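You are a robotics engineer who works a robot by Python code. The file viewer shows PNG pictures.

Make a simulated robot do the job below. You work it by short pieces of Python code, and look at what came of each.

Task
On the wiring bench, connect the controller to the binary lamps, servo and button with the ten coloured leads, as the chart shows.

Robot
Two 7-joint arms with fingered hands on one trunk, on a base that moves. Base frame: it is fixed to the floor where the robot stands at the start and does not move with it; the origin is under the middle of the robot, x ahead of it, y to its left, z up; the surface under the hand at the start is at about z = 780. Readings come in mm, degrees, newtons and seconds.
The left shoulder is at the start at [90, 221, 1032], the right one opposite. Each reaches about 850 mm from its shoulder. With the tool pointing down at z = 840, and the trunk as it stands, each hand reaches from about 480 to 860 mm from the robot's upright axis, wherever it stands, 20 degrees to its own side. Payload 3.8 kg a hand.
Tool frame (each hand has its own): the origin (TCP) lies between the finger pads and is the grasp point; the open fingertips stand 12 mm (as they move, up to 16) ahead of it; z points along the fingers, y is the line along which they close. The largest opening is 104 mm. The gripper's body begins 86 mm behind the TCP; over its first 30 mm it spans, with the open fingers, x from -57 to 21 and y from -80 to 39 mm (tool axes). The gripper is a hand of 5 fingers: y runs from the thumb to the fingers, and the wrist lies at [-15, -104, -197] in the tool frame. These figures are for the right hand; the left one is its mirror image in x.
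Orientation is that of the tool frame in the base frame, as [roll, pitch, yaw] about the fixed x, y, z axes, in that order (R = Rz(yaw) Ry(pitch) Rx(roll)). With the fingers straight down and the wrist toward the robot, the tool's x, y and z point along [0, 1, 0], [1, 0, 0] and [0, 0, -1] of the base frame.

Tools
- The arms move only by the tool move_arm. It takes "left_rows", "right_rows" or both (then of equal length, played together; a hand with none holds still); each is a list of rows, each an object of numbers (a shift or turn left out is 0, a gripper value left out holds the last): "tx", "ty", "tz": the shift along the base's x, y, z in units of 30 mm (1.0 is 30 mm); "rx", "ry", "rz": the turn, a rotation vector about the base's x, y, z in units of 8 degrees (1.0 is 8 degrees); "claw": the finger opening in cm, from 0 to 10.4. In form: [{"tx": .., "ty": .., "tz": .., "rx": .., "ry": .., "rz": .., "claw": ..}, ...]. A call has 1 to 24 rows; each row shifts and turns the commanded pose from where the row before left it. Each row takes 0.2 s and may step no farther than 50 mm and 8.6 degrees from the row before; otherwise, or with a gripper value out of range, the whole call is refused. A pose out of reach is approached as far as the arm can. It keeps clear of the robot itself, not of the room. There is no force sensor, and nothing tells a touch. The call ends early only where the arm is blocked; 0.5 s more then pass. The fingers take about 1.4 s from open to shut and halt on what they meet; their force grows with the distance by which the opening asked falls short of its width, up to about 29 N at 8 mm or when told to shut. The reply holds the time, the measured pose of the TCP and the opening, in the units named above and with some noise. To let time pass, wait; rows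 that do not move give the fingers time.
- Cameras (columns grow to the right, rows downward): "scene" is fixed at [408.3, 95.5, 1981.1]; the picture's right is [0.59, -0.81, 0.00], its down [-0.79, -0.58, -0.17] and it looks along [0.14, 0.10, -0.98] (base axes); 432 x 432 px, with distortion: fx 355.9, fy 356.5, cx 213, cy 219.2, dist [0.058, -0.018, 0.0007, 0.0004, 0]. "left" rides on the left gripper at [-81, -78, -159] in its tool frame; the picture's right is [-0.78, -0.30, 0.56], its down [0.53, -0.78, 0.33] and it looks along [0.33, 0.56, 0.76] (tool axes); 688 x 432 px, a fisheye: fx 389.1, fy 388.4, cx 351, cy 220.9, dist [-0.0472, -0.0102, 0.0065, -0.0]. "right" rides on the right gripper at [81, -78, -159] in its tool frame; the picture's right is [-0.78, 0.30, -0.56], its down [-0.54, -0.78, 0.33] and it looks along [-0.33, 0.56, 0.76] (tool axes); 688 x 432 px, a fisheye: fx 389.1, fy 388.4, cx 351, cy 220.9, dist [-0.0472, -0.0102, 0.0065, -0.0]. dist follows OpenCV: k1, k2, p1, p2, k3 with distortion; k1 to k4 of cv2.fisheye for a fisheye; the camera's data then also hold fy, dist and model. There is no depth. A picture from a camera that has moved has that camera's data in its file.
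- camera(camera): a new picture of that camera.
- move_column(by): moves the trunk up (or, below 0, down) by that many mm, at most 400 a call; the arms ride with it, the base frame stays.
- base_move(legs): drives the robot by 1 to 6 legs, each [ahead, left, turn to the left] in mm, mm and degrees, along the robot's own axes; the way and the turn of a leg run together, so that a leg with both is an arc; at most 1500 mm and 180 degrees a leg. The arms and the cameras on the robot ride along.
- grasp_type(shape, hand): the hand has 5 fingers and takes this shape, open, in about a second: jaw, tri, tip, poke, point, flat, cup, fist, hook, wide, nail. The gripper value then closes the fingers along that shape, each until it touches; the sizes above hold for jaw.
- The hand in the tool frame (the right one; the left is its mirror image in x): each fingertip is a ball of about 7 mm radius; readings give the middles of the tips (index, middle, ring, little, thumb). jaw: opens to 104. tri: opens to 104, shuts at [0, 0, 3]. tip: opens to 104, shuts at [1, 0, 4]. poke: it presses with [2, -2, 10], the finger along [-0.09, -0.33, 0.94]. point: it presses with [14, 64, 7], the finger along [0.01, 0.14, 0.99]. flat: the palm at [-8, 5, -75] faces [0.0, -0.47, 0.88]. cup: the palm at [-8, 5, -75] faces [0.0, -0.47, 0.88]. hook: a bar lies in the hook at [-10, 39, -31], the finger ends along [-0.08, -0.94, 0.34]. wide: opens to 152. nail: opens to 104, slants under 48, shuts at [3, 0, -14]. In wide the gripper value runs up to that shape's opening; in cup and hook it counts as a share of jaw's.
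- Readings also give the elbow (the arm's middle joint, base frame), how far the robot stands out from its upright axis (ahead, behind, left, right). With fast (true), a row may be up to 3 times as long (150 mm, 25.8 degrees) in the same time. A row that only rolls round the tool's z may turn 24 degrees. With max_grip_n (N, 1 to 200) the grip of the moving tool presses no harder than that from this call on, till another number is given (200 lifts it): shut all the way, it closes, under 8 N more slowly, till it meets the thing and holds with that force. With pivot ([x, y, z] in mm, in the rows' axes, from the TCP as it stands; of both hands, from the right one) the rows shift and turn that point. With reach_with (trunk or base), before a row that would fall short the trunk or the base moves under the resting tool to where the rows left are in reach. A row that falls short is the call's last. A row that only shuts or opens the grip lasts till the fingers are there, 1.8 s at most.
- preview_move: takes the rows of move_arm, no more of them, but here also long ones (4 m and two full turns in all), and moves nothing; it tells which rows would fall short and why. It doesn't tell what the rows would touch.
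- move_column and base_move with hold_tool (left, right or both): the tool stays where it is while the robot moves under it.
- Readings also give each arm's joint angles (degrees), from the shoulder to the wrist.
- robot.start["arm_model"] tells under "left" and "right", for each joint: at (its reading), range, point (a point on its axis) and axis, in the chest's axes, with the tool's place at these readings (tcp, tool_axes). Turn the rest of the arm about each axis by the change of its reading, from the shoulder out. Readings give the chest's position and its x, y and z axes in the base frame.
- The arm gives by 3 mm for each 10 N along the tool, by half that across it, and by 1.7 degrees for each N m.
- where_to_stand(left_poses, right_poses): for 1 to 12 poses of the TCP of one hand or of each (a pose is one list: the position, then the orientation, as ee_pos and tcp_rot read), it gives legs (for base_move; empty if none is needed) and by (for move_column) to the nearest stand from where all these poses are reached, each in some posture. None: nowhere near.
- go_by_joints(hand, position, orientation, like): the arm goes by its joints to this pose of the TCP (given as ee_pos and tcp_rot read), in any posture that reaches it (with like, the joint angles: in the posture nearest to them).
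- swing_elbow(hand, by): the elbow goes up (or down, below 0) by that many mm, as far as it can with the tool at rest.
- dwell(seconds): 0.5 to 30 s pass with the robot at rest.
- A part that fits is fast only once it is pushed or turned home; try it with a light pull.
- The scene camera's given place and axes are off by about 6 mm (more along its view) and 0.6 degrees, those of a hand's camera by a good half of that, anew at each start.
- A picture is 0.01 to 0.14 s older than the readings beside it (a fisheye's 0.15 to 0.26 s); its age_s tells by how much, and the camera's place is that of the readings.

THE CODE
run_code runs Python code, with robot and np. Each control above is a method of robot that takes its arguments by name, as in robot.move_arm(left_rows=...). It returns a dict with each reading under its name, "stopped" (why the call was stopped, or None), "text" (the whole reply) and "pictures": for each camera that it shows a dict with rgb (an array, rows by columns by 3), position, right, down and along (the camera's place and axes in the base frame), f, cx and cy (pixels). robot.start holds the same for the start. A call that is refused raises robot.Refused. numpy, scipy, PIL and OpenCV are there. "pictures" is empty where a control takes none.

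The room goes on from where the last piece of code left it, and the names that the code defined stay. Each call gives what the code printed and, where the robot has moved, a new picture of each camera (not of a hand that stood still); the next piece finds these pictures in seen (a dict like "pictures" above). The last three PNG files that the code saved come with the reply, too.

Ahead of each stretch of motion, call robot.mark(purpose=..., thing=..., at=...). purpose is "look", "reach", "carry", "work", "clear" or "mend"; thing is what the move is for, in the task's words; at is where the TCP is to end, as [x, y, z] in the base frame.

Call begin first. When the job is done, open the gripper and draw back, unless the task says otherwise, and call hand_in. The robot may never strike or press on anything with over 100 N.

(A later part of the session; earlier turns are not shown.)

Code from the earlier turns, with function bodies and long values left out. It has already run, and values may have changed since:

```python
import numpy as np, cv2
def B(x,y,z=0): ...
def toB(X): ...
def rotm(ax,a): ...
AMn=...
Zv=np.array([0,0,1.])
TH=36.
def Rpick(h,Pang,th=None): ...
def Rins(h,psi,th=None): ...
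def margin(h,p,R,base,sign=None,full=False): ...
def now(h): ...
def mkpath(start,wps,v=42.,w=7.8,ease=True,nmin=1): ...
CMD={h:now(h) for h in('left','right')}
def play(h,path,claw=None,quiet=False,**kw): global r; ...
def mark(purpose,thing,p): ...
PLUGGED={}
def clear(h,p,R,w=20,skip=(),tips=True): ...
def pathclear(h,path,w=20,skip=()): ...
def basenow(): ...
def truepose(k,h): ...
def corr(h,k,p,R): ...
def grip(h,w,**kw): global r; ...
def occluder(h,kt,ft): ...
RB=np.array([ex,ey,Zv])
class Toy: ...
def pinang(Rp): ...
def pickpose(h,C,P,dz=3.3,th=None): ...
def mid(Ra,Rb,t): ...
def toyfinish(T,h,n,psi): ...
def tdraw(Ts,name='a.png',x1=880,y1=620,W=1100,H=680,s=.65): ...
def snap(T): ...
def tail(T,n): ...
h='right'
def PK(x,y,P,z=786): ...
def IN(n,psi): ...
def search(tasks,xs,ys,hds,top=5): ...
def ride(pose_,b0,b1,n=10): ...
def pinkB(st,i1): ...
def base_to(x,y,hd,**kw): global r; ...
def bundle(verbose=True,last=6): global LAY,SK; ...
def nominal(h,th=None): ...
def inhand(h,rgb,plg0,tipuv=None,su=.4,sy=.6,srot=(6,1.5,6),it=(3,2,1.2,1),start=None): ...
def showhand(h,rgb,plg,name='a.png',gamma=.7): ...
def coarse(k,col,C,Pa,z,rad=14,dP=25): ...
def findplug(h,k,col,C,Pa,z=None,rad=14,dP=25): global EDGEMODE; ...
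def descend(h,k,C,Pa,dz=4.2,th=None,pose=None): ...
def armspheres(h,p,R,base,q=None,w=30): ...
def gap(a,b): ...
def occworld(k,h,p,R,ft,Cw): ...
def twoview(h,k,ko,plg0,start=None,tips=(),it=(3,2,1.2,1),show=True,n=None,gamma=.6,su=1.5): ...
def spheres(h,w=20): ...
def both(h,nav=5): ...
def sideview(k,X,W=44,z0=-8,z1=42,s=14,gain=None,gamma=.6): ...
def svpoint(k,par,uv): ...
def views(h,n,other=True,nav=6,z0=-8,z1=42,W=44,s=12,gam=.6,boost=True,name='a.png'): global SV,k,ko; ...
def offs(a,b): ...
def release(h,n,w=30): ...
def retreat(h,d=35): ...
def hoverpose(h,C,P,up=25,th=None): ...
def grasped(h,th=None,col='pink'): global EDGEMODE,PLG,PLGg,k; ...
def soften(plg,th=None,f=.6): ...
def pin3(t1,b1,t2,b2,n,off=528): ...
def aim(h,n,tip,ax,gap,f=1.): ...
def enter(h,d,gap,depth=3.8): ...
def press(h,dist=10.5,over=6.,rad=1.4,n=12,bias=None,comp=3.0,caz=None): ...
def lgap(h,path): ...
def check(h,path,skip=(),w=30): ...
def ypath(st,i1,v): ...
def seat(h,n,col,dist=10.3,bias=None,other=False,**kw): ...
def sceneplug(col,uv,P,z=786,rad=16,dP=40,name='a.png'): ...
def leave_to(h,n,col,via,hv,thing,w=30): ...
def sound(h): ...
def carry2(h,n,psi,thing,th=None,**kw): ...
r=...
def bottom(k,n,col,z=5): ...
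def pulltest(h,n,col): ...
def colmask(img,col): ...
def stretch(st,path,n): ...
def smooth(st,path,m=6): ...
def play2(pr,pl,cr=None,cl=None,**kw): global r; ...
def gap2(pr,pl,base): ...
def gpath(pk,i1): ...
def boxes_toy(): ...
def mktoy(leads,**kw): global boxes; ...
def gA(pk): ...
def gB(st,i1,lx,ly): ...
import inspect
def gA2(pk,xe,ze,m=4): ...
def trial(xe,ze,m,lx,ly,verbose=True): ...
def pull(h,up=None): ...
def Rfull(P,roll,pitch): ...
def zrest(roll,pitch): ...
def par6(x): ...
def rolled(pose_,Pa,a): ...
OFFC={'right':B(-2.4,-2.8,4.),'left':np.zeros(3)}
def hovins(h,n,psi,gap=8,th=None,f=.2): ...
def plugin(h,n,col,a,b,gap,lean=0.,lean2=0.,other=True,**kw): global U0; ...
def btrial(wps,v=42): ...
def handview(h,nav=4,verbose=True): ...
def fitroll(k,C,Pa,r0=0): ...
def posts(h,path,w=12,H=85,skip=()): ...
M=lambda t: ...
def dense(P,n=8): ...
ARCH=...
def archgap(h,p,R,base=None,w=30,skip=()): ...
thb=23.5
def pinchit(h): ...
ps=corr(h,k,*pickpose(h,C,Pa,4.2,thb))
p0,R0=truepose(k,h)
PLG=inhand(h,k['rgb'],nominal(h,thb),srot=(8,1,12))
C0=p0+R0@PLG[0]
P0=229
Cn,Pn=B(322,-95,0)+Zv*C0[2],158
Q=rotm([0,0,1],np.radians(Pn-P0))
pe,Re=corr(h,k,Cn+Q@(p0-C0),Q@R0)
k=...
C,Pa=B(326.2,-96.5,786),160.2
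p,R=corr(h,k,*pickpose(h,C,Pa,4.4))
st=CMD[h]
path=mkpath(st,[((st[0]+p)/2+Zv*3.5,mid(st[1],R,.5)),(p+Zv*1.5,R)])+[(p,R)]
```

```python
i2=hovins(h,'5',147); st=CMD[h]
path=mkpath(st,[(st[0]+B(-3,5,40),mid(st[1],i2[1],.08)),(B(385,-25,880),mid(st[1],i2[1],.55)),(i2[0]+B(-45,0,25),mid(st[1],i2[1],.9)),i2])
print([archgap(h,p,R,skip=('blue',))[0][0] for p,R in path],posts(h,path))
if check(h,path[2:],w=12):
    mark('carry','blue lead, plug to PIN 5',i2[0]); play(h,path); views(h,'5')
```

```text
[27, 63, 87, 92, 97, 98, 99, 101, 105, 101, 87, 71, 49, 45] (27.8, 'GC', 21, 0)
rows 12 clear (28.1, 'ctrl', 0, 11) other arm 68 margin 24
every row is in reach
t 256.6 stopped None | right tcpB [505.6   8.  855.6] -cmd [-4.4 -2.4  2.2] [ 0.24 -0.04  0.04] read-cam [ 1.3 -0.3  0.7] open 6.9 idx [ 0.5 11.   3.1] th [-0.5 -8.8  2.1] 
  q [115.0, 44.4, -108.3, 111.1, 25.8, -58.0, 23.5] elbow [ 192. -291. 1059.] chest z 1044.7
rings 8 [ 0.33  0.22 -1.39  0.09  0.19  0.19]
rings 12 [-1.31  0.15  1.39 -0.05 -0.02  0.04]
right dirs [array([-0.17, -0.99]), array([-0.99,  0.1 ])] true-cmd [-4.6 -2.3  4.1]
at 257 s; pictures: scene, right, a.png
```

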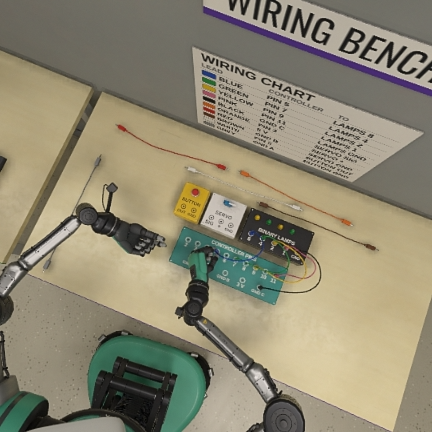

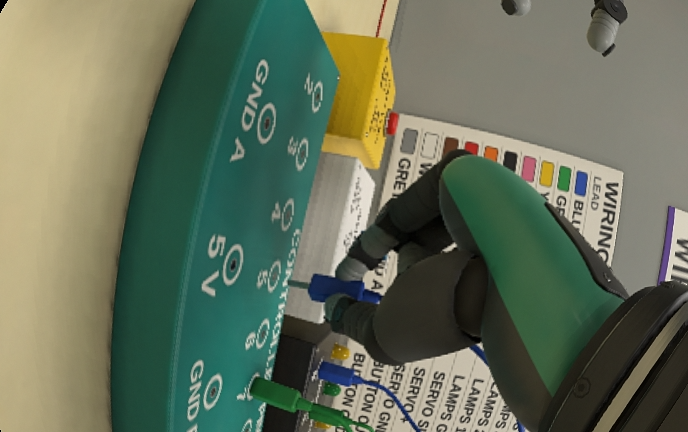

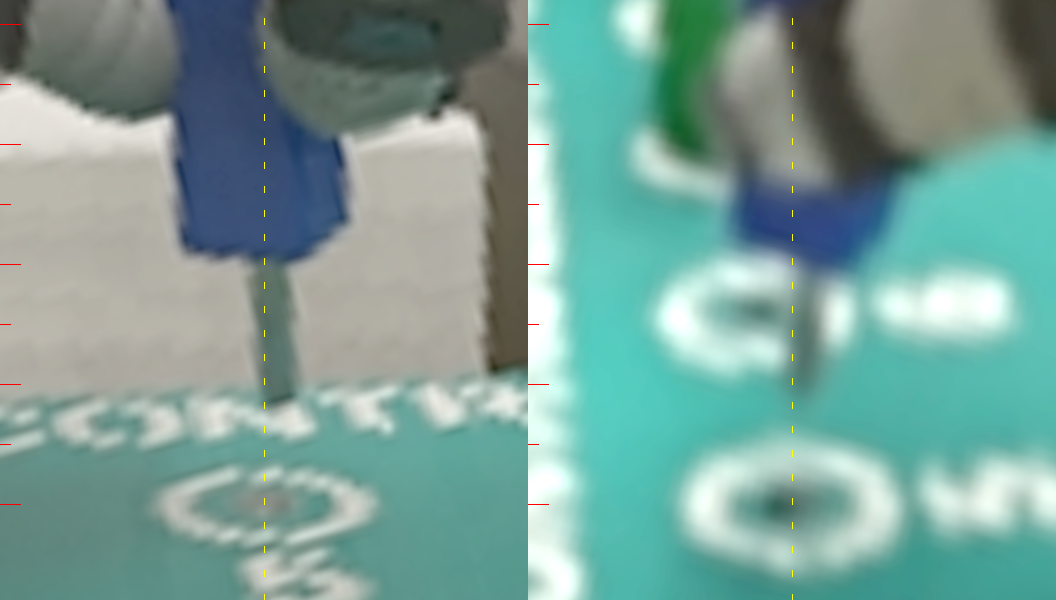

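```python
ok=plugin(h,'5','blue',1.3,.9,8.2,-2.4,1.6); print('seated',ok)
```

```text
t 257.7 stopped None | right tcpB [507.8   8.  843.5] -cmd [-3.2 -3.6  2.5] [ 0.23 -0.03  0.13] read-cam [0.9 0.7 1.1] open 6.9 idx [ 0.5 11.   3.1] th [-0.6 -9.5  2.2] 
  q [113.3, 43.7, -108.4, 110.0, 24.0, -57.5, 24.4] elbow [ 194. -293. 1052.] chest z 1044.8
rings 7 [ 2.65  0.33 -0.91  0.06  0.18  0.19]
rings 10 [-1.23 -0.2   1.34 -0.09 -0.03  0.03]
right dirs [array([-0.18, -0.98]), array([-0.99,  0.1 ])] true-cmd [-3.1 -2.6  6.4]
after entry, lower edge 11.0
t 261.0 stopped None | right tcpB [507.3   4.8 831.3] -cmd [-3.8 -0.5 11. ] [ 0.57 -0.84  0.29] read-cam [1.  2.2 1.3] open 6.7 idx [ 1. 12.  4.] th [-1.4 -9.4  1.7] 
  q [111.0, 44.3, -108.5, 109.8, 20.2, -56.8, 26.0] elbow [ 194. -292. 1044.] chest z 1045.1
rings 7 [ 4.15 -1.03 -1.83  0.03  0.58  0.29]
right dirs [array([-0.16, -0.99])] true-cmd [-4.   0.8 13.2]
lower edge -0.9
t 261.8 stopped None | right tcpB [507.8   5.3 835.1] -cmd [-3.9 -2.2  1. ] [0.35 0.15 0.17] read-cam [ 1.1  0.9 -0.2] open 6.7 idx [ 0.7 11.3  3.7] th [ 0.7 -9.5  2.3] 
  q [112.8, 44.1, -109.3, 109.8, 22.8, -56.5, 25.2] elbow [ 190. -292. 1050.] chest z 1045.6
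rings 7 [-2.13 -0.32 -0.42  0.22  0.36  0.24]
right dirs [array([-0.16, -0.99])] true-cmd [-3.7 -1.7  1.2]
lower edge pressed / pulled -0.9 -0.7
seated True
at 262 s; pictures: scene, right, c.png, b.png
```

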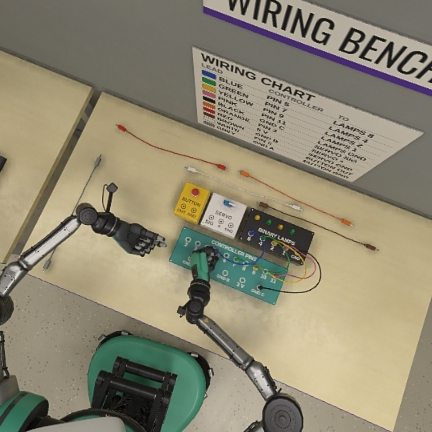

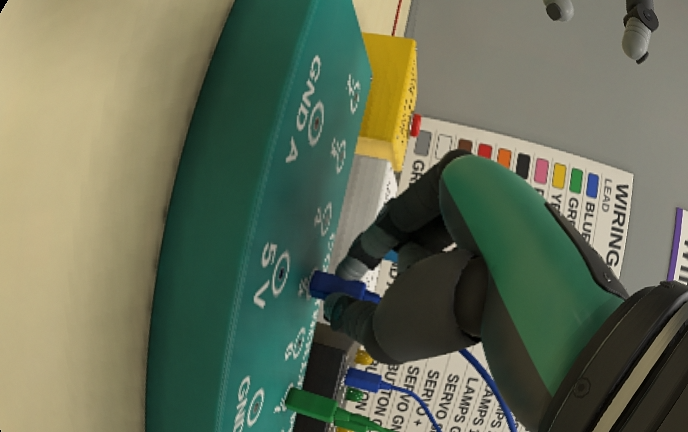

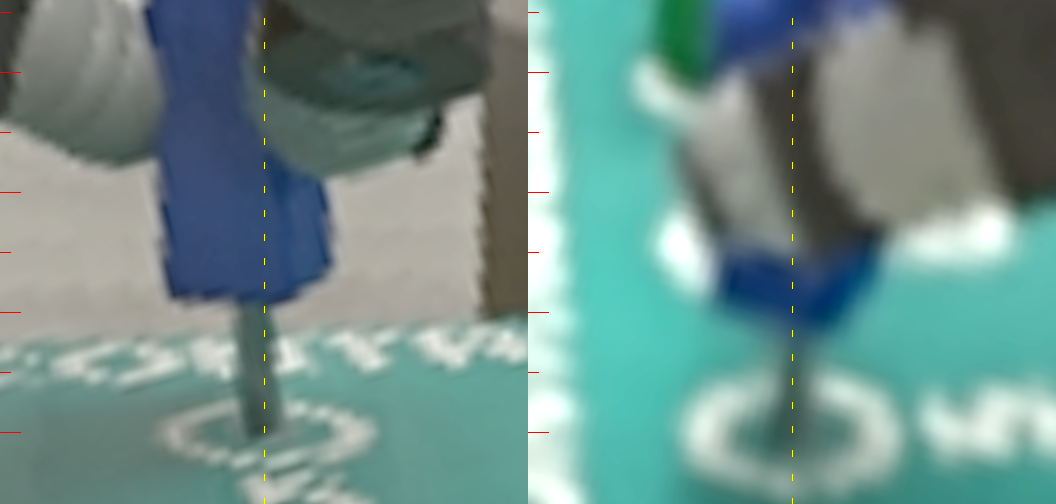

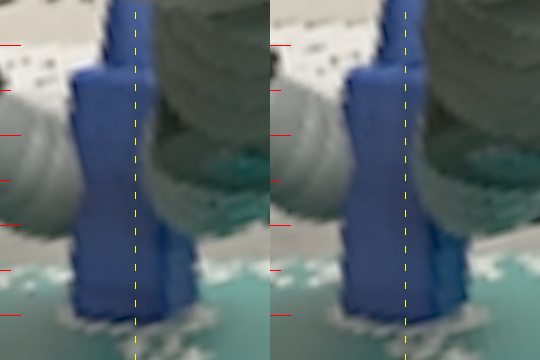

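```python
FLIP=False; Z180=np.diag([-1.,-1,1])
_Rpick,_Rins=Rpick,Rins
def Rpick(h,Pang,th=None): R=_Rpick(h,Pang,th); return R@Z180 if FLIP else R
def Rins(h,psi,th=None): R=_Rins(h,psi,th); return R@Z180 if FLIP else R
PLUGGED['5']='blue'
Cbr,Pbr=sceneplug('brown',B(725,-463,786),270,name='a.png')
FLIP=True
for th in(28,32,36):
    p,R=pickpose(h,Cbr,Pbr,4.2,th); print('pick',th,clear(h,p,R,30),archgap(h,p,R,(-100,-250,0),skip=('blue',)))
    for psi in(185,200,215):
        R=Rins(h,psi,th); p=SK['GB']+Zv*17; print('  ins',psi,clear(h,p,R,12),[int(margin(h,p,R,b,s)) for b in((-165,82,5),(-165,150,5),(-200,50,0)) for s in(-1,1)])
TB=33
tasks={'pick':(h,pickpose(h,Cbr,Pbr,4.2,TB)),'up':(h,(B(690,-470,1080),mid(Rpick(h,270,TB),Rins(h,270,TB),.4)))}
search(tasks,[-130,-100,-70],[-350,-250,-150,-50],[-30,-15,0,10],top=10)
FLIP=False
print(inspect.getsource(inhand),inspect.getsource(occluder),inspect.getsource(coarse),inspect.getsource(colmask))
```

```text
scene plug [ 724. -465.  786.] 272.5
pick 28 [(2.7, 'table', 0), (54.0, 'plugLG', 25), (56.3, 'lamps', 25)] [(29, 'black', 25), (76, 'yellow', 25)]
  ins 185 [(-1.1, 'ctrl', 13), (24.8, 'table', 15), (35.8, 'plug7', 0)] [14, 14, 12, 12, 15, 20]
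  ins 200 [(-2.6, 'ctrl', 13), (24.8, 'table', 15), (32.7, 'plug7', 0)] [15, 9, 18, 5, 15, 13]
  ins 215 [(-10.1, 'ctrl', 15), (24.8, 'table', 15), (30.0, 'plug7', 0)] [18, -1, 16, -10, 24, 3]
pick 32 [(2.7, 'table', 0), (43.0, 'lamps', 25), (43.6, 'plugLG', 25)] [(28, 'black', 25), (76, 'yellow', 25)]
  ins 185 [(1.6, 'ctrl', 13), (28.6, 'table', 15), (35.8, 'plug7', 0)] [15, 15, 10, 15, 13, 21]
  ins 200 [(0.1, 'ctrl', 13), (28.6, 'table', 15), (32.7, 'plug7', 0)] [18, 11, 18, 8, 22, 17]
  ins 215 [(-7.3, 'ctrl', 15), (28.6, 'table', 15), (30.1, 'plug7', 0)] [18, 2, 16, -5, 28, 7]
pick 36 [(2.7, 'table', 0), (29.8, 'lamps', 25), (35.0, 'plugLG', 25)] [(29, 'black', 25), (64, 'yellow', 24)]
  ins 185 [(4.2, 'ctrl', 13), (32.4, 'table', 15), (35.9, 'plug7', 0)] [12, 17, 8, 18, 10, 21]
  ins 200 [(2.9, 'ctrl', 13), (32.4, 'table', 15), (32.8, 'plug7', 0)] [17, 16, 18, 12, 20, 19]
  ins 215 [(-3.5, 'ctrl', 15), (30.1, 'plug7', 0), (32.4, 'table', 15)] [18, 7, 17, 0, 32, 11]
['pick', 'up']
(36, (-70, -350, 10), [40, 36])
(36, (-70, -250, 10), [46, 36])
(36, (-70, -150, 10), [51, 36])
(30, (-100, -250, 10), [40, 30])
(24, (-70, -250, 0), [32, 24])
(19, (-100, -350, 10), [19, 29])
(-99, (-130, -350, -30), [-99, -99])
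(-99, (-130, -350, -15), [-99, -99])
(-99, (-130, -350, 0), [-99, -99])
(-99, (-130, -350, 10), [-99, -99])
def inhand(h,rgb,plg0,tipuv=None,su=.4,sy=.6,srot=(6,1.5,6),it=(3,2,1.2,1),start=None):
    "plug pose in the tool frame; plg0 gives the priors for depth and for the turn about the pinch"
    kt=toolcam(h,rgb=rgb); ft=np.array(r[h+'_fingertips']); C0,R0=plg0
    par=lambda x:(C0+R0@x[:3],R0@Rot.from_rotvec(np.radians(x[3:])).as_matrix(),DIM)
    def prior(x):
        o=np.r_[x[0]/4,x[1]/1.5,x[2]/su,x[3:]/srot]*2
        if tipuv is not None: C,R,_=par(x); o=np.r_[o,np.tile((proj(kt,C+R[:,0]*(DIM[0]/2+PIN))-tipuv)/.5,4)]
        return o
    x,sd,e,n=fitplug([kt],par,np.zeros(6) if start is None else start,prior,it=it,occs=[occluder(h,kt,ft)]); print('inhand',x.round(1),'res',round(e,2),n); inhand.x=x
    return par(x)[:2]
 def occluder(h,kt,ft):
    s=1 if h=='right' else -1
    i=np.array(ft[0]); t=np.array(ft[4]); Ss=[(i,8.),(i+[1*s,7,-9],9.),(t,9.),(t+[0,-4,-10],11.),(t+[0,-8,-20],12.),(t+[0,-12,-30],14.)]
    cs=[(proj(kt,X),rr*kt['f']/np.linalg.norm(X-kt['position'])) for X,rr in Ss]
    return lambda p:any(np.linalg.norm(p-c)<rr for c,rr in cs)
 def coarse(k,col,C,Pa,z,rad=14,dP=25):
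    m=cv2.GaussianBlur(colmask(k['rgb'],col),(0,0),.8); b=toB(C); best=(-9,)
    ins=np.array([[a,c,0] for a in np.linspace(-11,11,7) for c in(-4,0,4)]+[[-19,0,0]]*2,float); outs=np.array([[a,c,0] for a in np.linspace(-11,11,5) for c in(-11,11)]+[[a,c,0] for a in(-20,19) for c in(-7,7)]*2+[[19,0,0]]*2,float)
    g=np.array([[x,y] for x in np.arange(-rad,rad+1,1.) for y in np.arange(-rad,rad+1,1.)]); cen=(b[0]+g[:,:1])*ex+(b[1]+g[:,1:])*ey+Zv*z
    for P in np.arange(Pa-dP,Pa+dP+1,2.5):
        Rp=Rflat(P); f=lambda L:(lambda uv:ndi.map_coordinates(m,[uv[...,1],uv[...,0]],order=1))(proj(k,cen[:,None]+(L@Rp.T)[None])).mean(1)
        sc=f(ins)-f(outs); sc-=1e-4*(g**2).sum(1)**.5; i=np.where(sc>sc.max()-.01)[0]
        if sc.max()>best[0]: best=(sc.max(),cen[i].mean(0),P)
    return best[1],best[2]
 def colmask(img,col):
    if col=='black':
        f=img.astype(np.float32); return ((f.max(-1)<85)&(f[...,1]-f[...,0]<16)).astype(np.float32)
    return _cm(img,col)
at 262 s; pictures: a.png
```

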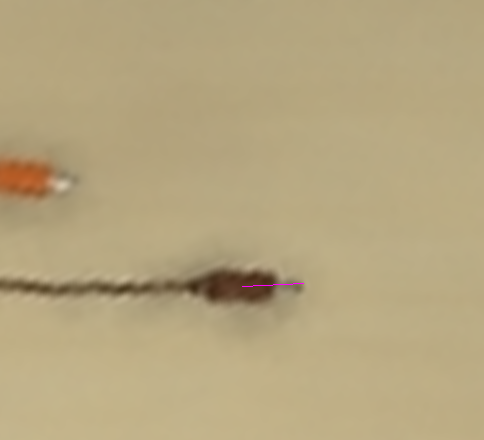

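```python
TB=39; FLIP=True
def RT(az,t,th=None): return mid(Rpick(h,az,th),Rins(h,az,th),t)
pkb=pickpose(h,Cbr,271,4.2,TB); print(clear(h,*pkb,30))
tasks={'pick':(h,pkb),'hov':(h,hoverpose(h,Cbr,271,26,TB)),'up':(h,(B(690,-470,1080),RT(265,.4,TB))),'back':(h,(B(400,-430,1150),RT(230,.55,TB)))}
search(tasks,[-80,-50],[-200,-120,-50,0],[0,5,10,15],top=12)
for b in[(-60,-120,8),(-60,-50,10)]:
    m,q,el=margin(h,*pkb,b,-1,True); print(b,m,q.round(),toB(el).round(),archgap(h,*pkb,b,skip=('blue',)))
tasks={'land':(h,(B(320,170,1130),RT(200,.55,TB))),'GB':(h,(SK['GB']+Zv*17,Rins(h,192,TB))),'GBh':(h,(SK['GB']+Zv*45,Rins(h,192,TB)))}
FLIP=False
tasks.update({'tail':(h,PK(330,180,120)),'sGND':(h,IN('sGND',124))})
search(tasks,[-230,-200,-170,-140],[50,100,150,200],[-10,0,10,20],top=12)
```

```text
[(2.7, 'table', 0), (18.6, 'lamps', 25), (30.1, 'plugLG', 25)]
['pick', 'hov', 'up', 'back']
(23, (-50, -50, 5), [54, 51, 25, 23])
(21, (-80, -120, 10), [52, 49, 32, 21])
(21, (-50, -120, 0), [49, 49, 30, 21])
(21, (-50, -120, 5), [49, 46, 36, 21])
(21, (-50, -120, 10), [47, 45, 33, 21])
(21, (-50, -50, 10), [53, 52, 34, 21])
(20, (-80, -50, 15), [56, 53, 21, 20])
(19, (-80, -200, 10), [47, 44, 35, 19])
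(19, (-80, -120, 15), [50, 47, 33, 19])
(19, (-50, -200, 5), [44, 42, 34, 19])
(19, (-50, -50, 15), [53, 51, 34, 19])
(18, (-80, -200, 5), [41, 46, 31, 18])
(-60, -120, 8) 49.38252283982008 [100.  43. -92.  61.  37. -66.  28.] [ 314. -468. 1004.] [(27, 'black', 23), (50, 'yellow', 24)]
(-60, -50, 10) 54.700107844410425 [ 96.  52. -87.  61.  37. -60.  21.] [ 300. -426.  999.] [(27, 'black', 23), (50, 'yellow', 24)]
['land', 'GB', 'GBh', 'tail', 'sGND']
(5, (-230, 150, 10), [5, 20, 18, 39, 55])
(5, (-200, 200, 0), [5, 24, 22, 39, 49])
(3, (-230, 200, 10), [3, 26, 24, 37, 59])
(3, (-170, 200, 0), [3, 21, 20, 32, 54])
(2, (-230, 100, 20), [2, 14, 12, 32, 51])
(2, (-230, 200, 0), [2, 27, 25, 47, 42])
(2, (-200, 150, 10), [2, 17, 16, 31, 52])
(2, (-200, 200, 10), [2, 23, 21, 30, 54])
(2, (-140, 200, 0), [2, 19, 17, 25, 50])
(1, (-230, 150, 20), [1, 20, 18, 30, 53])
(1, (-170, 150, 10), [1, 14, 13, 25, 48])
(0, (-230, 200, 20), [0, 23, 21, 29, 57])
at 262 s; pictures: none, as the robot has not moved
```

```python
FLIP=True
for b in[(-190,180,3),(-170,150,5)]:
    print(b)
    for az in(200,230,260):
        print(az,[[int(margin(h,B(300,y,z),RT(az,t,TB),b,-1)) for y,z in((-300,1150),(-100,1150),(110,1140),(50,1000))] for t in(.15,.35,.55,.8)])
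b=(-80,-50,15)
for az in(230,250,270):
    print(az,[[int(margin(h,B(x,y,z),RT(az,t,TB),b,-1)) for x,y,z in((700,-470,1000),(660,-470,1140),(500,-450,1150),(380,-400,1150))] for t in(.15,.35,.55,.8)])
print(margin(h,B(300,50,1000),RT(230,.55,TB),(-190,180,3),-1,True)[1].round(),margin(h,SK['GB']+Zv*17,Rins(h,192,TB),(-190,180,3),-1,True)[1].round(),AMn['right']['rng'].tolist())
FLIP=False
```

```text
(-190, 180, 3)
200 [[13, -4, -21, 6], [13, 0, -1, 7], [19, 9, 2, 11], [30, 21, 5, 10]]
230 [[15, 1, 0, 9], [21, 11, 3, 11], [28, 20, 8, 16], [36, 25, 18, 4]]
260 [[26, 15, 6, 13], [29, 22, 12, 20], [30, 29, 17, 15], [33, 36, 27, 8]]
(-170, 150, 5)
200 [[11, -6, -25, 5], [10, 0, -4, 7], [17, 7, 0, 8], [27, 19, 4, 3]]
230 [[13, 0, -3, 7], [20, 9, 2, 11], [26, 19, 7, 15], [33, 20, 14, 1]]
260 [[24, 13, 4, 12], [26, 21, 9, 17], [30, 29, 17, 11], [34, 30, 24, 3]]
230 [[-99, -99, 16, 9], [34, -99, 20, 14], [40, 34, 26, 20], [53, 36, 34, 25]]
250 [[36, 30, 19, 13], [39, 26, 25, 19], [42, 26, 30, 22], [41, 31, 36, 27]]
270 [[42, 31, 26, 19], [41, 21, 29, 22], [15, -99, 30, 24], [-99, -99, 31, 28]]
[ 148.   50. -103.  125.   85.  -99.  116.] [ 68.  53. -62. 116.   9. -94. 149.] [[-66.0, 170.0], [-23.0, 147.0], [-147.0, 147.0], [2.0, 144.0], [-164.0, 164.0], [-115.0, 115.0], [-172.0, 172.0]]
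at 262 s; pictures: none, as the robot has not moved
```

```python
FLIP=True
bC=(-80,-55,14); bD=(-190,175,3)
PLGg=nominal(h,TB); i1=hovins(h,'GB',195,8,TB)
def brA(pk,ze=1115,t=.8):
    a=mkpath(pk,[(pk[0]+B(0,0,50),pk[1]),(B(715,-465,980),RT(262,.25,TB)),(B(665,-475,1085),RT(255,.55,TB)),(B(500,-460,ze),RT(255,t-.1,TB)),(B(372,-330,ze),RT(255,t,TB))],v=44,ease=False)
    return [(pk[0]+Zv*12,pk[1])]+a[:7]+smooth(a[6],a[7:],5)
def brB(st,i1,lx,ly,az=250,t=.8,ze=1115,zl=1045):
    Ra=RT(az,t,TB); a=smooth(st,mkpath(st,[(B(lx,ly,ze-8),Ra)],v=45,ease=False),5); b=[(B(lx,ly,z),Ra) for z in np.linspace(ze-15,zl,4)]
    c=mkpath(b[-1],[(B(lx+25,ly-45,zl-60),mid(Ra,i1[1],.25)),(i1[0]+B(-55,35,45),mid(Ra,i1[1],.85)),i1],v=40)
    return a+b+c
def brtrial(lx,ly,az=250,t=.8,ze=1115,zl=1045,verbose=True,**kw):
    pa=brA(pkb,ze,t); rr=ride(pa[-1],bC,bD,n=12); pb=brB(rr[-1],i1,lx,ly,az,t,ze,zl)
    T=mktoy({'brown':(724,-465,270)},EI=1.1e-4,k0=1.1,**kw); T.wait(.3); T.grab('brownA',h,*pkb); tr=[]
    for x in pa+[pa[-1]]*3+rr+[rr[-1]]*3+pb: T.run([x]); tr.append(tail(T,'brownB')[0])
    if verbose: print(np.array(tr[4::2]).astype(int).tolist()); print('m',[int(margin(h,p,R,bC,-1)) for p,R in pa[::2]],[int(margin(h,p,R,bD,-1)) for p,R in pb],toB(rr[-1][0]).round())
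    toyfinish(T,h,'GB',195); print((lx,ly,az,t,ze),len(pa),len(pb),tail(T,'brownB')); return snap(T)
_TH=TH; TH=TB
res=[brtrial(300,70),brtrial(300,90,t=.95,ze=1090,zl=1020),brtrial(320,40,az=260,verbose=False),brtrial(300,70,verbose=False,mu=.35,mp=.004)]
TH=_TH; FLIP=False; tdraw(res)
```

```text
[[727, -140, 786], [725, -194, 791], [711, -246, 793], [701, -275, 795], [672, -343, 795], [594, -430, 796], [457, -373, 797], [404, -270, 805], [402, -290, 799], [387, -257, 801], [392, -249, 803], [392, -286, 800], [364, -214, 803], [310, -192, 801], [276, -176, 800], [251, -107, 804], [216, -126, 800], [237, -124, 800], [246, -107, 802], [233, -102, 798], [282, -4, 799], [304, 65, 796], [309, 97, 794], [332, 137, 794], [335, 141, 794], [337, 147, 795], [339, 151, 794], [354, 152, 789], [357, 150, 786], [356, 146, 788], [357, 140, 786]]
m [54, 50, 46, 35, 34, 34, 36, 38, 35, 28, 21] [19, 18, 16, 15, 14, 14, 15, 16, 17, 18, 19, 18, 15, 13, 11, 8, 5, 3, 3, 4, 7, 11, 17, 21, 21] [ 201. -181. 1115.]
(300, 70, 250, 0.8, 1115) 22 25 (array([357., 140., 786.]), np.float64(191.0), np.float64(-0.0))
[[727, -141, 786], [725, -198, 792], [711, -255, 793], [704, -276, 794], [681, -324, 795], [637, -383, 795], [561, -410, 795], [481, -375, 795], [458, -355, 795], [450, -352, 795], [450, -352, 795], [449, -349, 795], [426, -304, 795], [392, -254, 795], [351, -208, 795], [317, -168, 795], [299, -150, 795], [299, -150, 795], [298, -151, 795], [297, -150, 795], [295, -138, 796], [313, -59, 795], [340, -18, 795], [361, 4, 795], [363, 4, 795], [367, 10, 795], [373, 18, 787], [379, 13, 788], [380, 11, 787], [388, 7, 788], [389, 6, 787]]
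m [54, 50, 46, 34, 32, 34, 39, 41, 37, 24, 16] [14, 12, 10, 7, 5, 5, 5, 6, 7, 8, 9, 8, 6, 4, 2, 1, 0, 0, 0, 2, 5, 10, 16, 21, 21] [ 201. -181. 1090.]
(300, 90, 250, 0.95, 1090) 22 25 (array([397.,   5., 786.]), np.float64(264.0), np.float64(0.0))
(320, 40, 260, 0.8, 1115) 22 25 (array([346.,  95., 789.]), np.float64(196.0), np.float64(-0.2))
(300, 70, 250, 0.8, 1115) 22 25 (array([319., 131., 786.]), np.float64(190.0), np.float64(-0.0))
at 262 s; pictures: a.png
```

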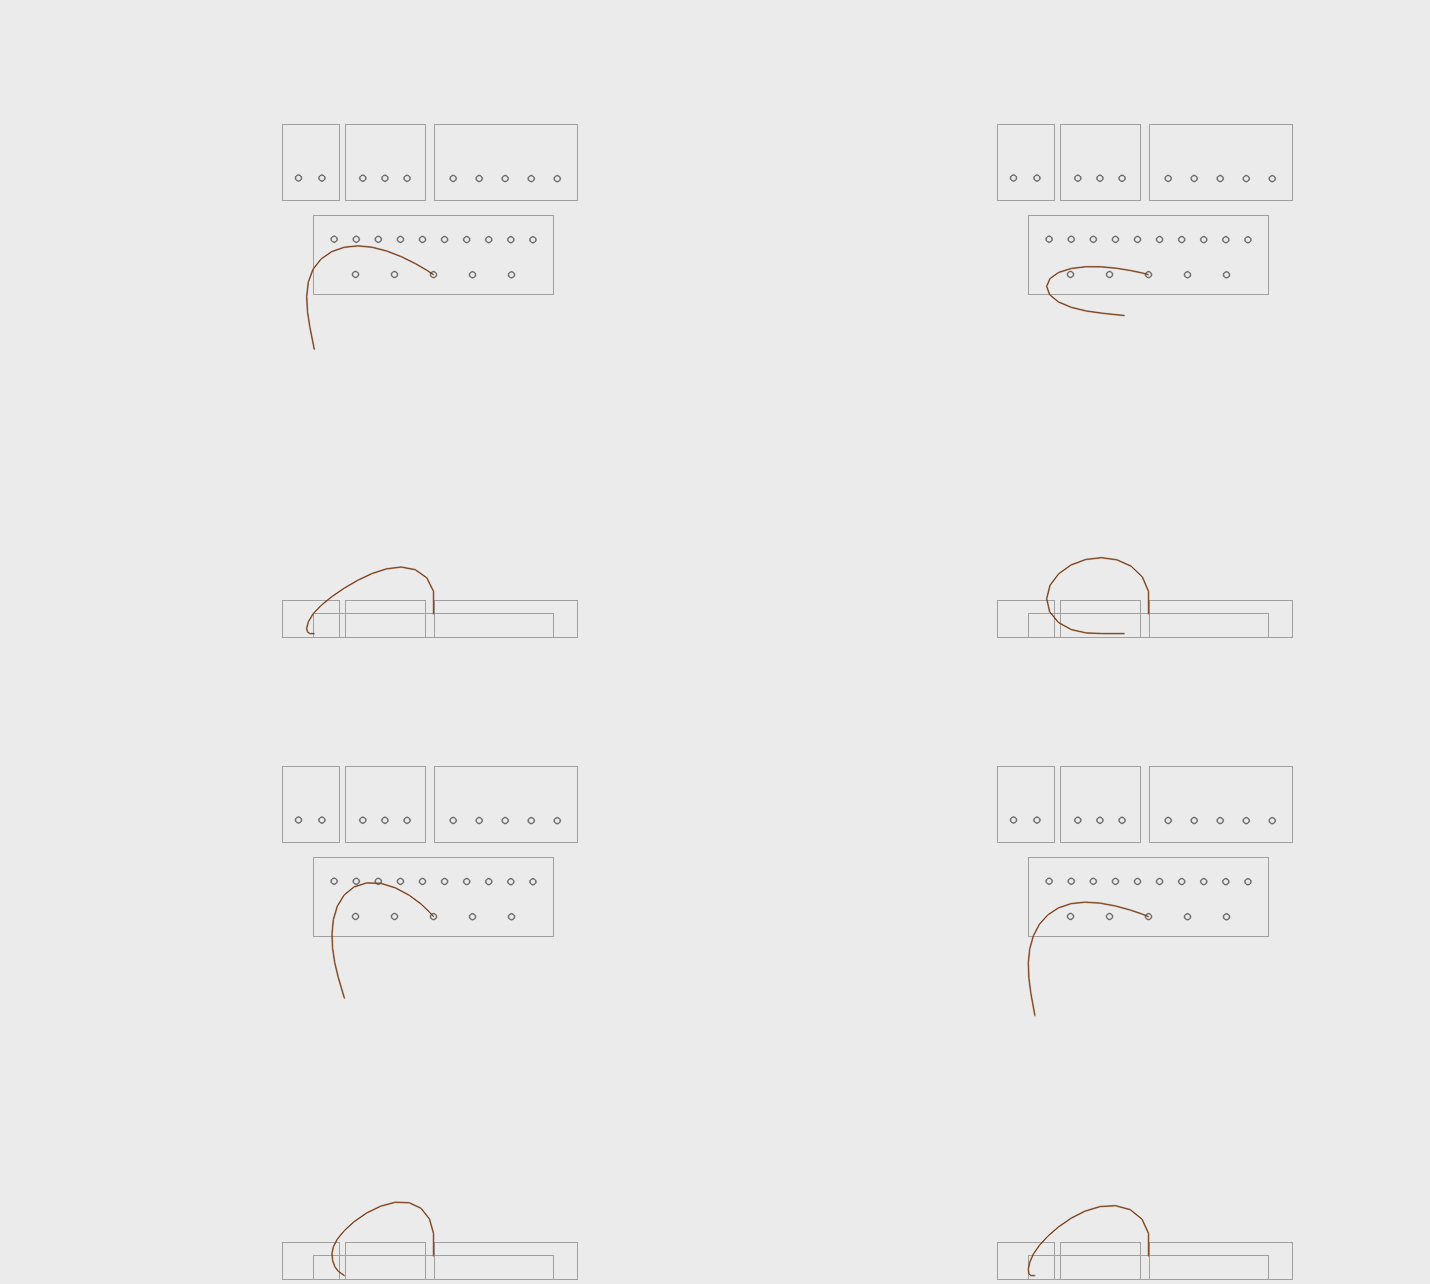

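```python
FLIP=True; TH=TB
tasks={'land':(h,(B(285,190,1150),RT(260,.55))),'mid':(h,(B(330,90,1030),RT(245,.7))),'mid2':(h,(B(390,10,920),RT(215,.9))),'GB':(h,(SK['GB']+Zv*17,Rins(h,197)))}
FLIP=False; TH=36
tasks.update({'tail':(h,PK(330,180,120)),'sGND':(h,IN('sGND',124))})
search(tasks,[-230,-200,-170,-140],[150,220,290,360],[-20,-10,0,10],top=14)
```

```text
['land', 'mid', 'mid2', 'GB', 'tail', 'sGND']
(25, (-170, 360, -20), [25, 33, 30, 47, 55, 30])
(24, (-170, 290, -20), [24, 31, 27, 42, 53, 24])
(23, (-140, 360, -20), [24, 27, 23, 39, 48, 39])
(22, (-230, 290, -10), [23, 36, 31, 44, 59, 22])
(22, (-200, 220, -10), [22, 30, 24, 34, 50, 30])
(22, (-200, 290, -10), [22, 29, 24, 41, 50, 38])
(22, (-200, 360, -10), [22, 31, 28, 44, 53, 44])
(21, (-230, 150, 0), [21, 31, 24, 27, 49, 34])
(21, (-230, 220, 0), [21, 28, 22, 34, 47, 44])
(21, (-230, 290, 0), [21, 27, 23, 39, 48, 52])
(21, (-170, 360, -10), [21, 25, 21, 37, 45, 52])
(20, (-230, 360, 0), [20, 29, 27, 43, 52, 49])
(20, (-230, 360, 10), [26, 23, 20, 36, 44, 64])
(20, (-200, 360, 0), [21, 23, 20, 36, 44, 63])
at 262 s; pictures: none, as the robot has not moved
```

```python
bC=(-85,-55,14); bD=(-215,265,-3)
def brA(pk,ze=1152,t=.55,xe=455,ye=-260):
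    a=mkpath(pk,[(pk[0]+B(0,0,50),pk[1]),(B(712,-467,985),RT(262,.25)),(B(655,-475,1110),RT(255,.45)),(B(500,-450,ze),RT(262,t)),(B(xe-45,ye-70,ze),RT(270,t)),(B(xe,ye+130,ze),RT(277,t))][:5],v=44,ease=False)
    return [(pk[0]+Zv*12,pk[1])]+a[:8]+smooth(a[7],a[8:],5)
def brB(st,i1,lx,ly,az=260,t=.55,ze=1148,dx=25,dy=-45):
    Ra=RT(az,t); a=smooth(st,mkpath(st,[(B(lx,ly,ze),Ra)],v=45,ease=False),5); b=[(B(lx+dx*f,ly+dy*f,ze-55*f),Ra) for f in(.12,.3,.55,1)]
    c=mkpath(b[-1],[(B(lx+dx*2.4,ly+dy*2.6,1010),mid(Ra,i1[1],.3)),(i1[0]+B(-45,40,50),mid(Ra,i1[1],.85)),i1],v=40,ease=True)
    return a+b+c
def addleft(T,b0,b1): p,R=ride(CMD['left'],b0,b1)[-1]; T.setm('hleft',RB@p,RB@R)
def brtrial(lx,ly,verbose=False,kwB={},kwA={},**kw):
    pa=brA(pkb,**kwA); rr=ride(pa[-1],bC,bD,n=13); pb=brB(rr[-1],i1,lx,ly,**kwB)
    T=mktoy({'brown':(724,-465,270)},EI=1.1e-4,k0=1.1,**kw); addleft(T,basenow(),bD); T.wait(.3); T.grab('brownA',h,*pkb); tr=[]
    for x in pa+[pa[-1]]*3+rr+[rr[-1]]*3+pb: T.run([x]); tr.append(tail(T,'brownB')[0])
    if verbose: print(np.array(tr[8::2]).astype(int).tolist()); print('m',[int(margin(h,p,R,bC,-1)) for p,R in pa[::2]],[int(margin(h,p,R,bD,-1)) for p,R in pb],toB(rr[-1][0]).round())
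    toyfinish(T,h,'GB',197); print((lx,ly,kwB,kw),len(pa),len(pb),tail(T,'brownB')); return snap(T)
FLIP=True; TH=TB; i1=hovins(h,'GB',197)
res=[brtrial(275,185,True),brtrial(260,170,kwB=dict(dx=30,dy=-30)),brtrial(275,185,mu=.35,mp=.004),brtrial(260,200,kwB=dict(dx=25,dy=-70))]
TH=36; FLIP=False; tdraw(res); print(toB(ride(CMD['left'],basenow(),bD)[-1][0]),toB(ride(CMD['left'],basenow(),bC)[-1][0]))
```

```text
[[683, -351, 796], [663, -417, 795], [579, -395, 808], [482, -368, 821], [440, -308, 824], [409, -256, 825], [405, -266, 823], [420, -266, 823], [405, -251, 824], [369, -233, 823], [327, -180, 824], [273, -142, 824], [226, -108, 823], [199, -71, 825], [192, -79, 824], [205, -85, 823], [202, -59, 823], [215, -6, 822], [250, 88, 822], [264, 171, 821], [280, 231, 820], [295, 261, 821], [288, 240, 804], [289, 226, 794], [289, 226, 794], [300, 225, 795], [312, 220, 786], [312, 220, 786], [312, 220, 786], [304, 208, 786]]
m [53, 51, 43, 32, 32, 30, 31, 31, 30, 29] [29, 29, 29, 30, 28, 27, 23, 18, 19, 19, 20, 21, 22, 21, 23, 27, 26, 28, 24, 21, 20, 19, 19, 20, 23, 27, 33, 35] [ 178. -143. 1152.]
(275, 185, {}, {}) 20 28 (array([304., 208., 786.]), np.float64(148.0), np.float64(0.0))
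(260, 170, {'dx': 30, 'dy': -30}, {}) 20 28 (array([286., 197., 786.]), np.float64(153.0), np.float64(0.0))
(275, 185, {}, {'mu': 0.35, 'mp': 0.004}) 20 28 (array([302., 191., 786.]), np.float64(156.0), np.float64(0.0))
(260, 200, {'dx': 25, 'dy': -70}, {}) 20 29 (array([287., 209., 786.]), np.float64(145.0), np.float64(0.0))
[424.0997354  253.10967509 935.58465134] [529.65051106 120.48390487 935.58465134]
at 262 s; pictures: a.png
```

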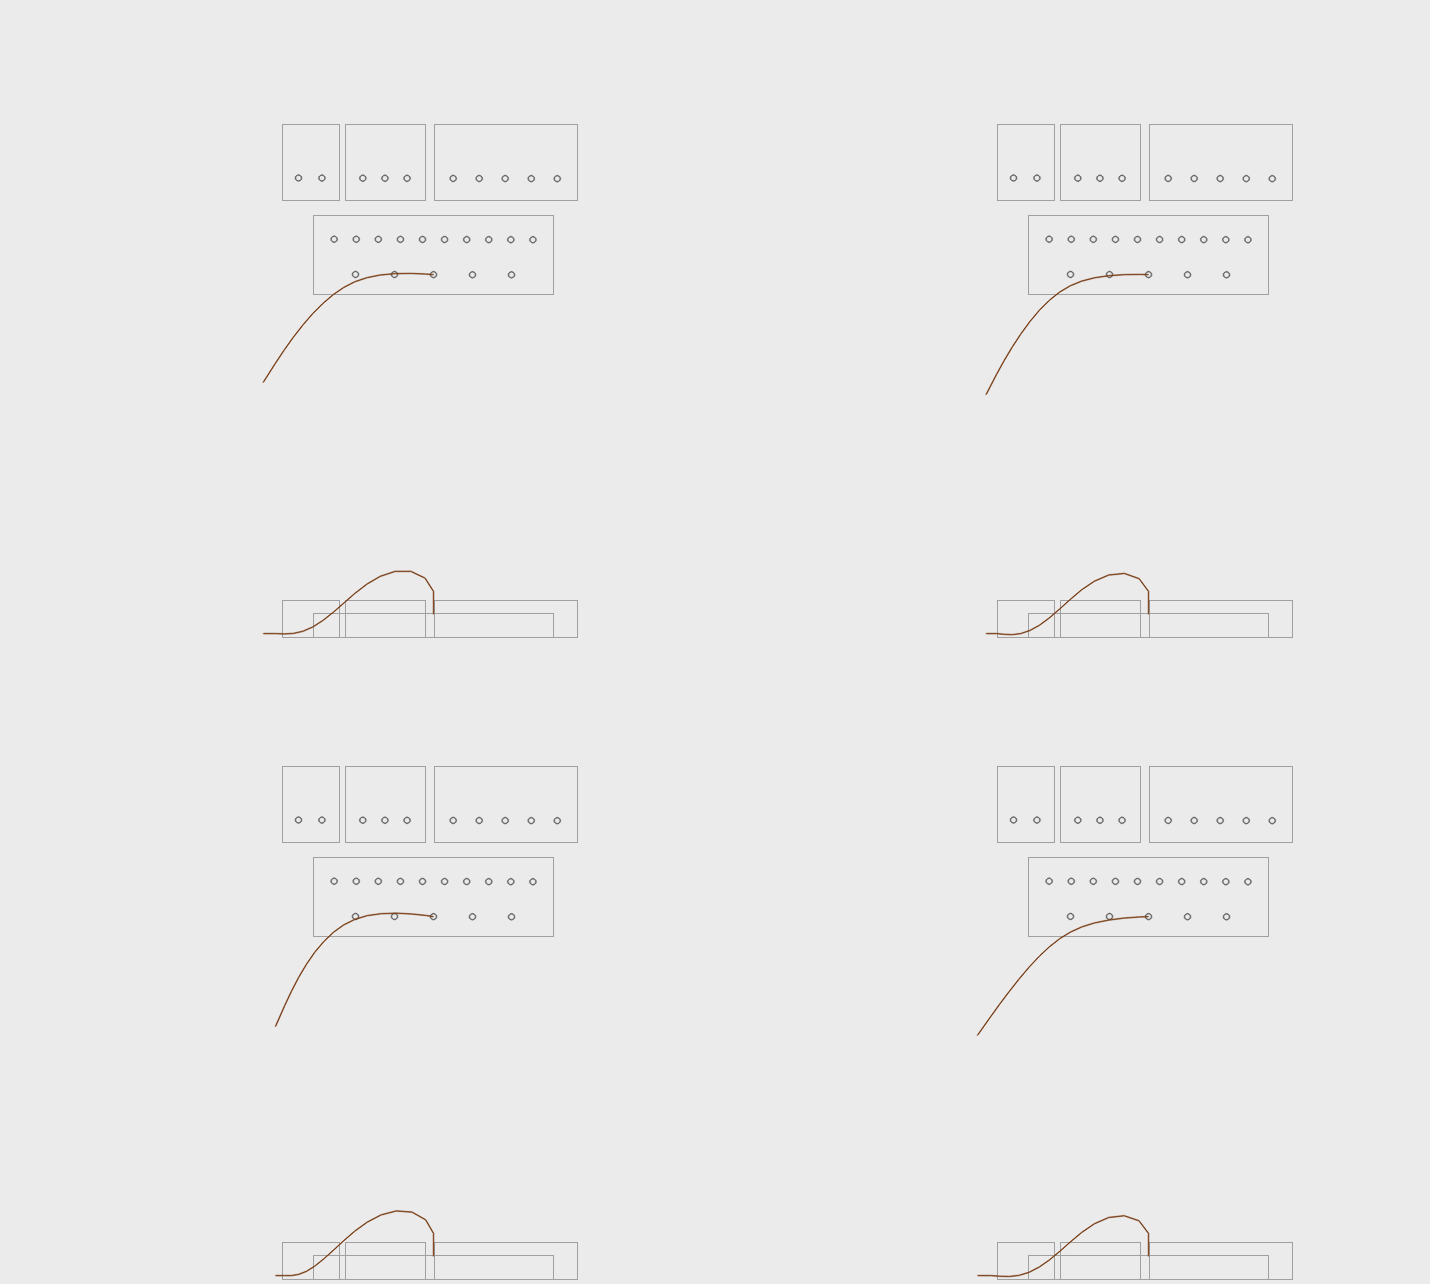

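```python
bC=(-85,-55,14); bD=(-205,265,-3); b0=basenow()
ARCH['blue']=dense([[512,6,848],[510,-5,890],[510,-40,925],[520,-100,950],[545,-130,955],[575,-125,950],[598,-95,925],[606,-78,895],[606,-75,870]])
FLIP=True; TH=TB
hv=hoverpose(h,Cbr,271,26); hv=(hv[0]-OFFC[h]*.8,hv[1])
pre=(hv[0]+B(-25,-5,120),hv[1]); pre0=ride(pre,bC,b0)[-1]; rt=retreat(h)
pr=mkpath(CMD[h],[rt,(B(440,5,930),mid(rt[1],pre0[1],.1)),(B(430,-160,1000),mid(rt[1],pre0[1],.45)),(B(480,-340,985),mid(rt[1],pre0[1],.85)),pre0])
print(toB(pre0[0]).round(),len(pr),[archgap(h,p,R)[0][0] for p,R in pr],[int(margin(h,p,R,b0,-1)) for p,R in pr]); check(h,pr,skip=('5',))
rr=ride(pre0,b0,bC); print([archgap(h,p,R,tuple(np.array(b0)+(np.array(bC)-b0)*(lambda t:t*t*(3-2*t))((i+1)/10)))[0][0] for i,(p,R) in enumerate(rr)])
print('left',[archgap('left',p,R,bC)[0][0] for p,R in ride(CMD['left'],b0,bC)[-1:]],pathclear('left',ride(CMD['left'],b0,bC),35))
def brA(pk,ze=1152,t=.55):
    a=mkpath(pk,[(pk[0]+B(0,0,50),pk[1]),(B(712,-467,985),RT(262,.25)),(B(660,-475,1115),RT(258,.45)),(B(545,-455,ze),RT(268,t))],v=44,ease=False)
    return [(pk[0]+Zv*12,pk[1])]+a[:8]+smooth(a[7],a[8:],4)
res=[brtrial(275,175,True)]
TH=36; FLIP=False
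```

```text
[ 544. -439.  935.] 17 [15, 35, 50, 64, 63, 68, 72, 84, 81, 66, 57, 56, 62, 72, 81, 62, 53] [33, 27, 22, 20, 19, 18, 18, 19, 21, 24, 29, 34, 33, 35, 40, 43, 44]
rows 17 clear (20.7, 'ctrl', 0, 0) other arm 58 margin 18
every row is in reach
[52, 49, 45, 41, 41, 46, 51, 57, 62, 64]
left [115] (72.9, 'btn', 3, 9)
[[688, -336, 796], [671, -402, 796], [581, -406, 816], [512, -374, 827], [567, -391, 824], [561, -397, 823], [504, -360, 825], [489, -352, 824], [425, -313, 824], [347, -265, 825], [325, -256, 823], [298, -232, 824], [295, -235, 824], [317, -248, 823], [299, -191, 823], [294, -110, 822], [305, -25, 822], [290, 69, 821], [287, 150, 820], [295, 227, 822], [283, 247, 820], [290, 229, 804], [300, 220, 794], [300, 220, 794], [305, 218, 795], [323, 215, 786], [323, 215, 786], [323, 215, 786], [318, 205, 786]]
m [53, 51, 44, 31, 27, 30, 29, 31] [31, 31, 31, 31, 31, 31, 30, 29, 27, 23, 18, 19, 20, 19, 20, 19, 21, 23, 24, 26, 26, 22, 19, 18, 17, 17, 18, 21, 25, 31, 33] [ 281. -302. 1152.]
(275, 175, {}, {}) 15 31 (array([317., 205., 786.]), np.float64(155.0), np.float64(-0.0))
at 262 s; pictures: scene
```

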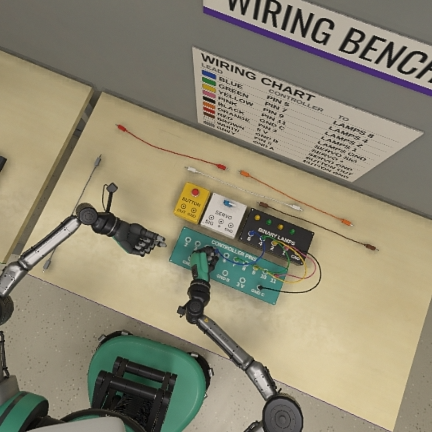

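```python
_base_to=base_to
def base_to(x,y,hd,**kw):
    _base_to(x,y,hd,**kw)
    for hh in CMD: OFFC[hh]=np.zeros(3)
FLIP=True; TH=TB
mark('clear','blue lead, plug in socket 5',rt[0]); grip(h,30)
mark('reach','brown lead',pickpose(h,Cbr,271,4.2)[0])
if play(h,pr):
    base_to(*bC); hv=hoverpose(h,Cbr,271,26); st=CMD[h]
    p2=mkpath(st,[hv]); print([archgap(h,p,R)[0][0] for p,R in p2])
    if check(h,p2):
        play(h,p2); OFFC[h]=(now(h)[0]-CMD[h][0])*.5; k=handview(h,6); C,Pa=findplug(h,k,'brown',Cbr,271); print(toB(C),Pa); x=fitroll(k,C,Pa)
```

```text
t 263.5 stopped None | right tcpB [508.2   3.7 836.3] -cmd [-3.6 -3.8  2.2] [ 0.27 -0.09  0.03] read-cam [2.1 1.2 0.4] open 31.3 idx [-0.3 22.2  4.3] th [  0.1 -23.8   3.7] 
  q [112.8, 44.1, -109.2, 109.7, 22.8, -56.6, 25.2] elbow [ 190. -292. 1050.] chest z 1045.9
t 267.3 stopped None | right tcpB [ 539.2 -443.7  935.2] -cmd [-4.4 -4.4 -0.1] [ 0.23 -0.06 -0.17] read-cam [1.9 0.1 0.2] open 31.4 idx [-0.3 22.2  4.3] th [  0.1 -23.8   3.7] 
  q [119.8, 62.5, -99.4, 69.7, 48.8, -70.2, 13.4] elbow [ 125. -362. 1068.] chest z 1047.0
base [-81.3 -56.9  14.1] None 269.1
[55, 30, 13, 13, 16]
rows 5 clear (28.5, 'table', 0, 4) other arm 322 margin 45
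every row is in reach
t 271.0 stopped None | right tcpB [ 718.9 -458.6  822.3] -cmd [2.  1.9 3.8] [0.1  0.04 0.28] read-cam [ 0.3 -0.1  1.4] open 31.4 idx [-0.3 22.2  4.3] th [  0.1 -23.8   3.7] 
  q [107.2, 55.2, -102.0, 59.0, 46.2, -57.9, 21.8] elbow [ 294. -419. 1036.] chest z 1049.2
rings 0 [0. 0. 0. 0. 0. 0.]
plug [ 723.3 -463.7  273.6] [0.12 0.22 0.5 ] 0.58 68
[ 723.31892295 -463.68053706  786.        ] 273.5970425406339
  roll fit [ 721.8 -461.6  270.1   20.4] 0.21 67
  roll fit [ 721.8 -459.1  270.9  -35. ] 0.25 67
  roll fit [ 721.9 -462.1  270.    20.3] 0.19 69
at 271 s; pictures: scene, right, left, a.png, b.png
```

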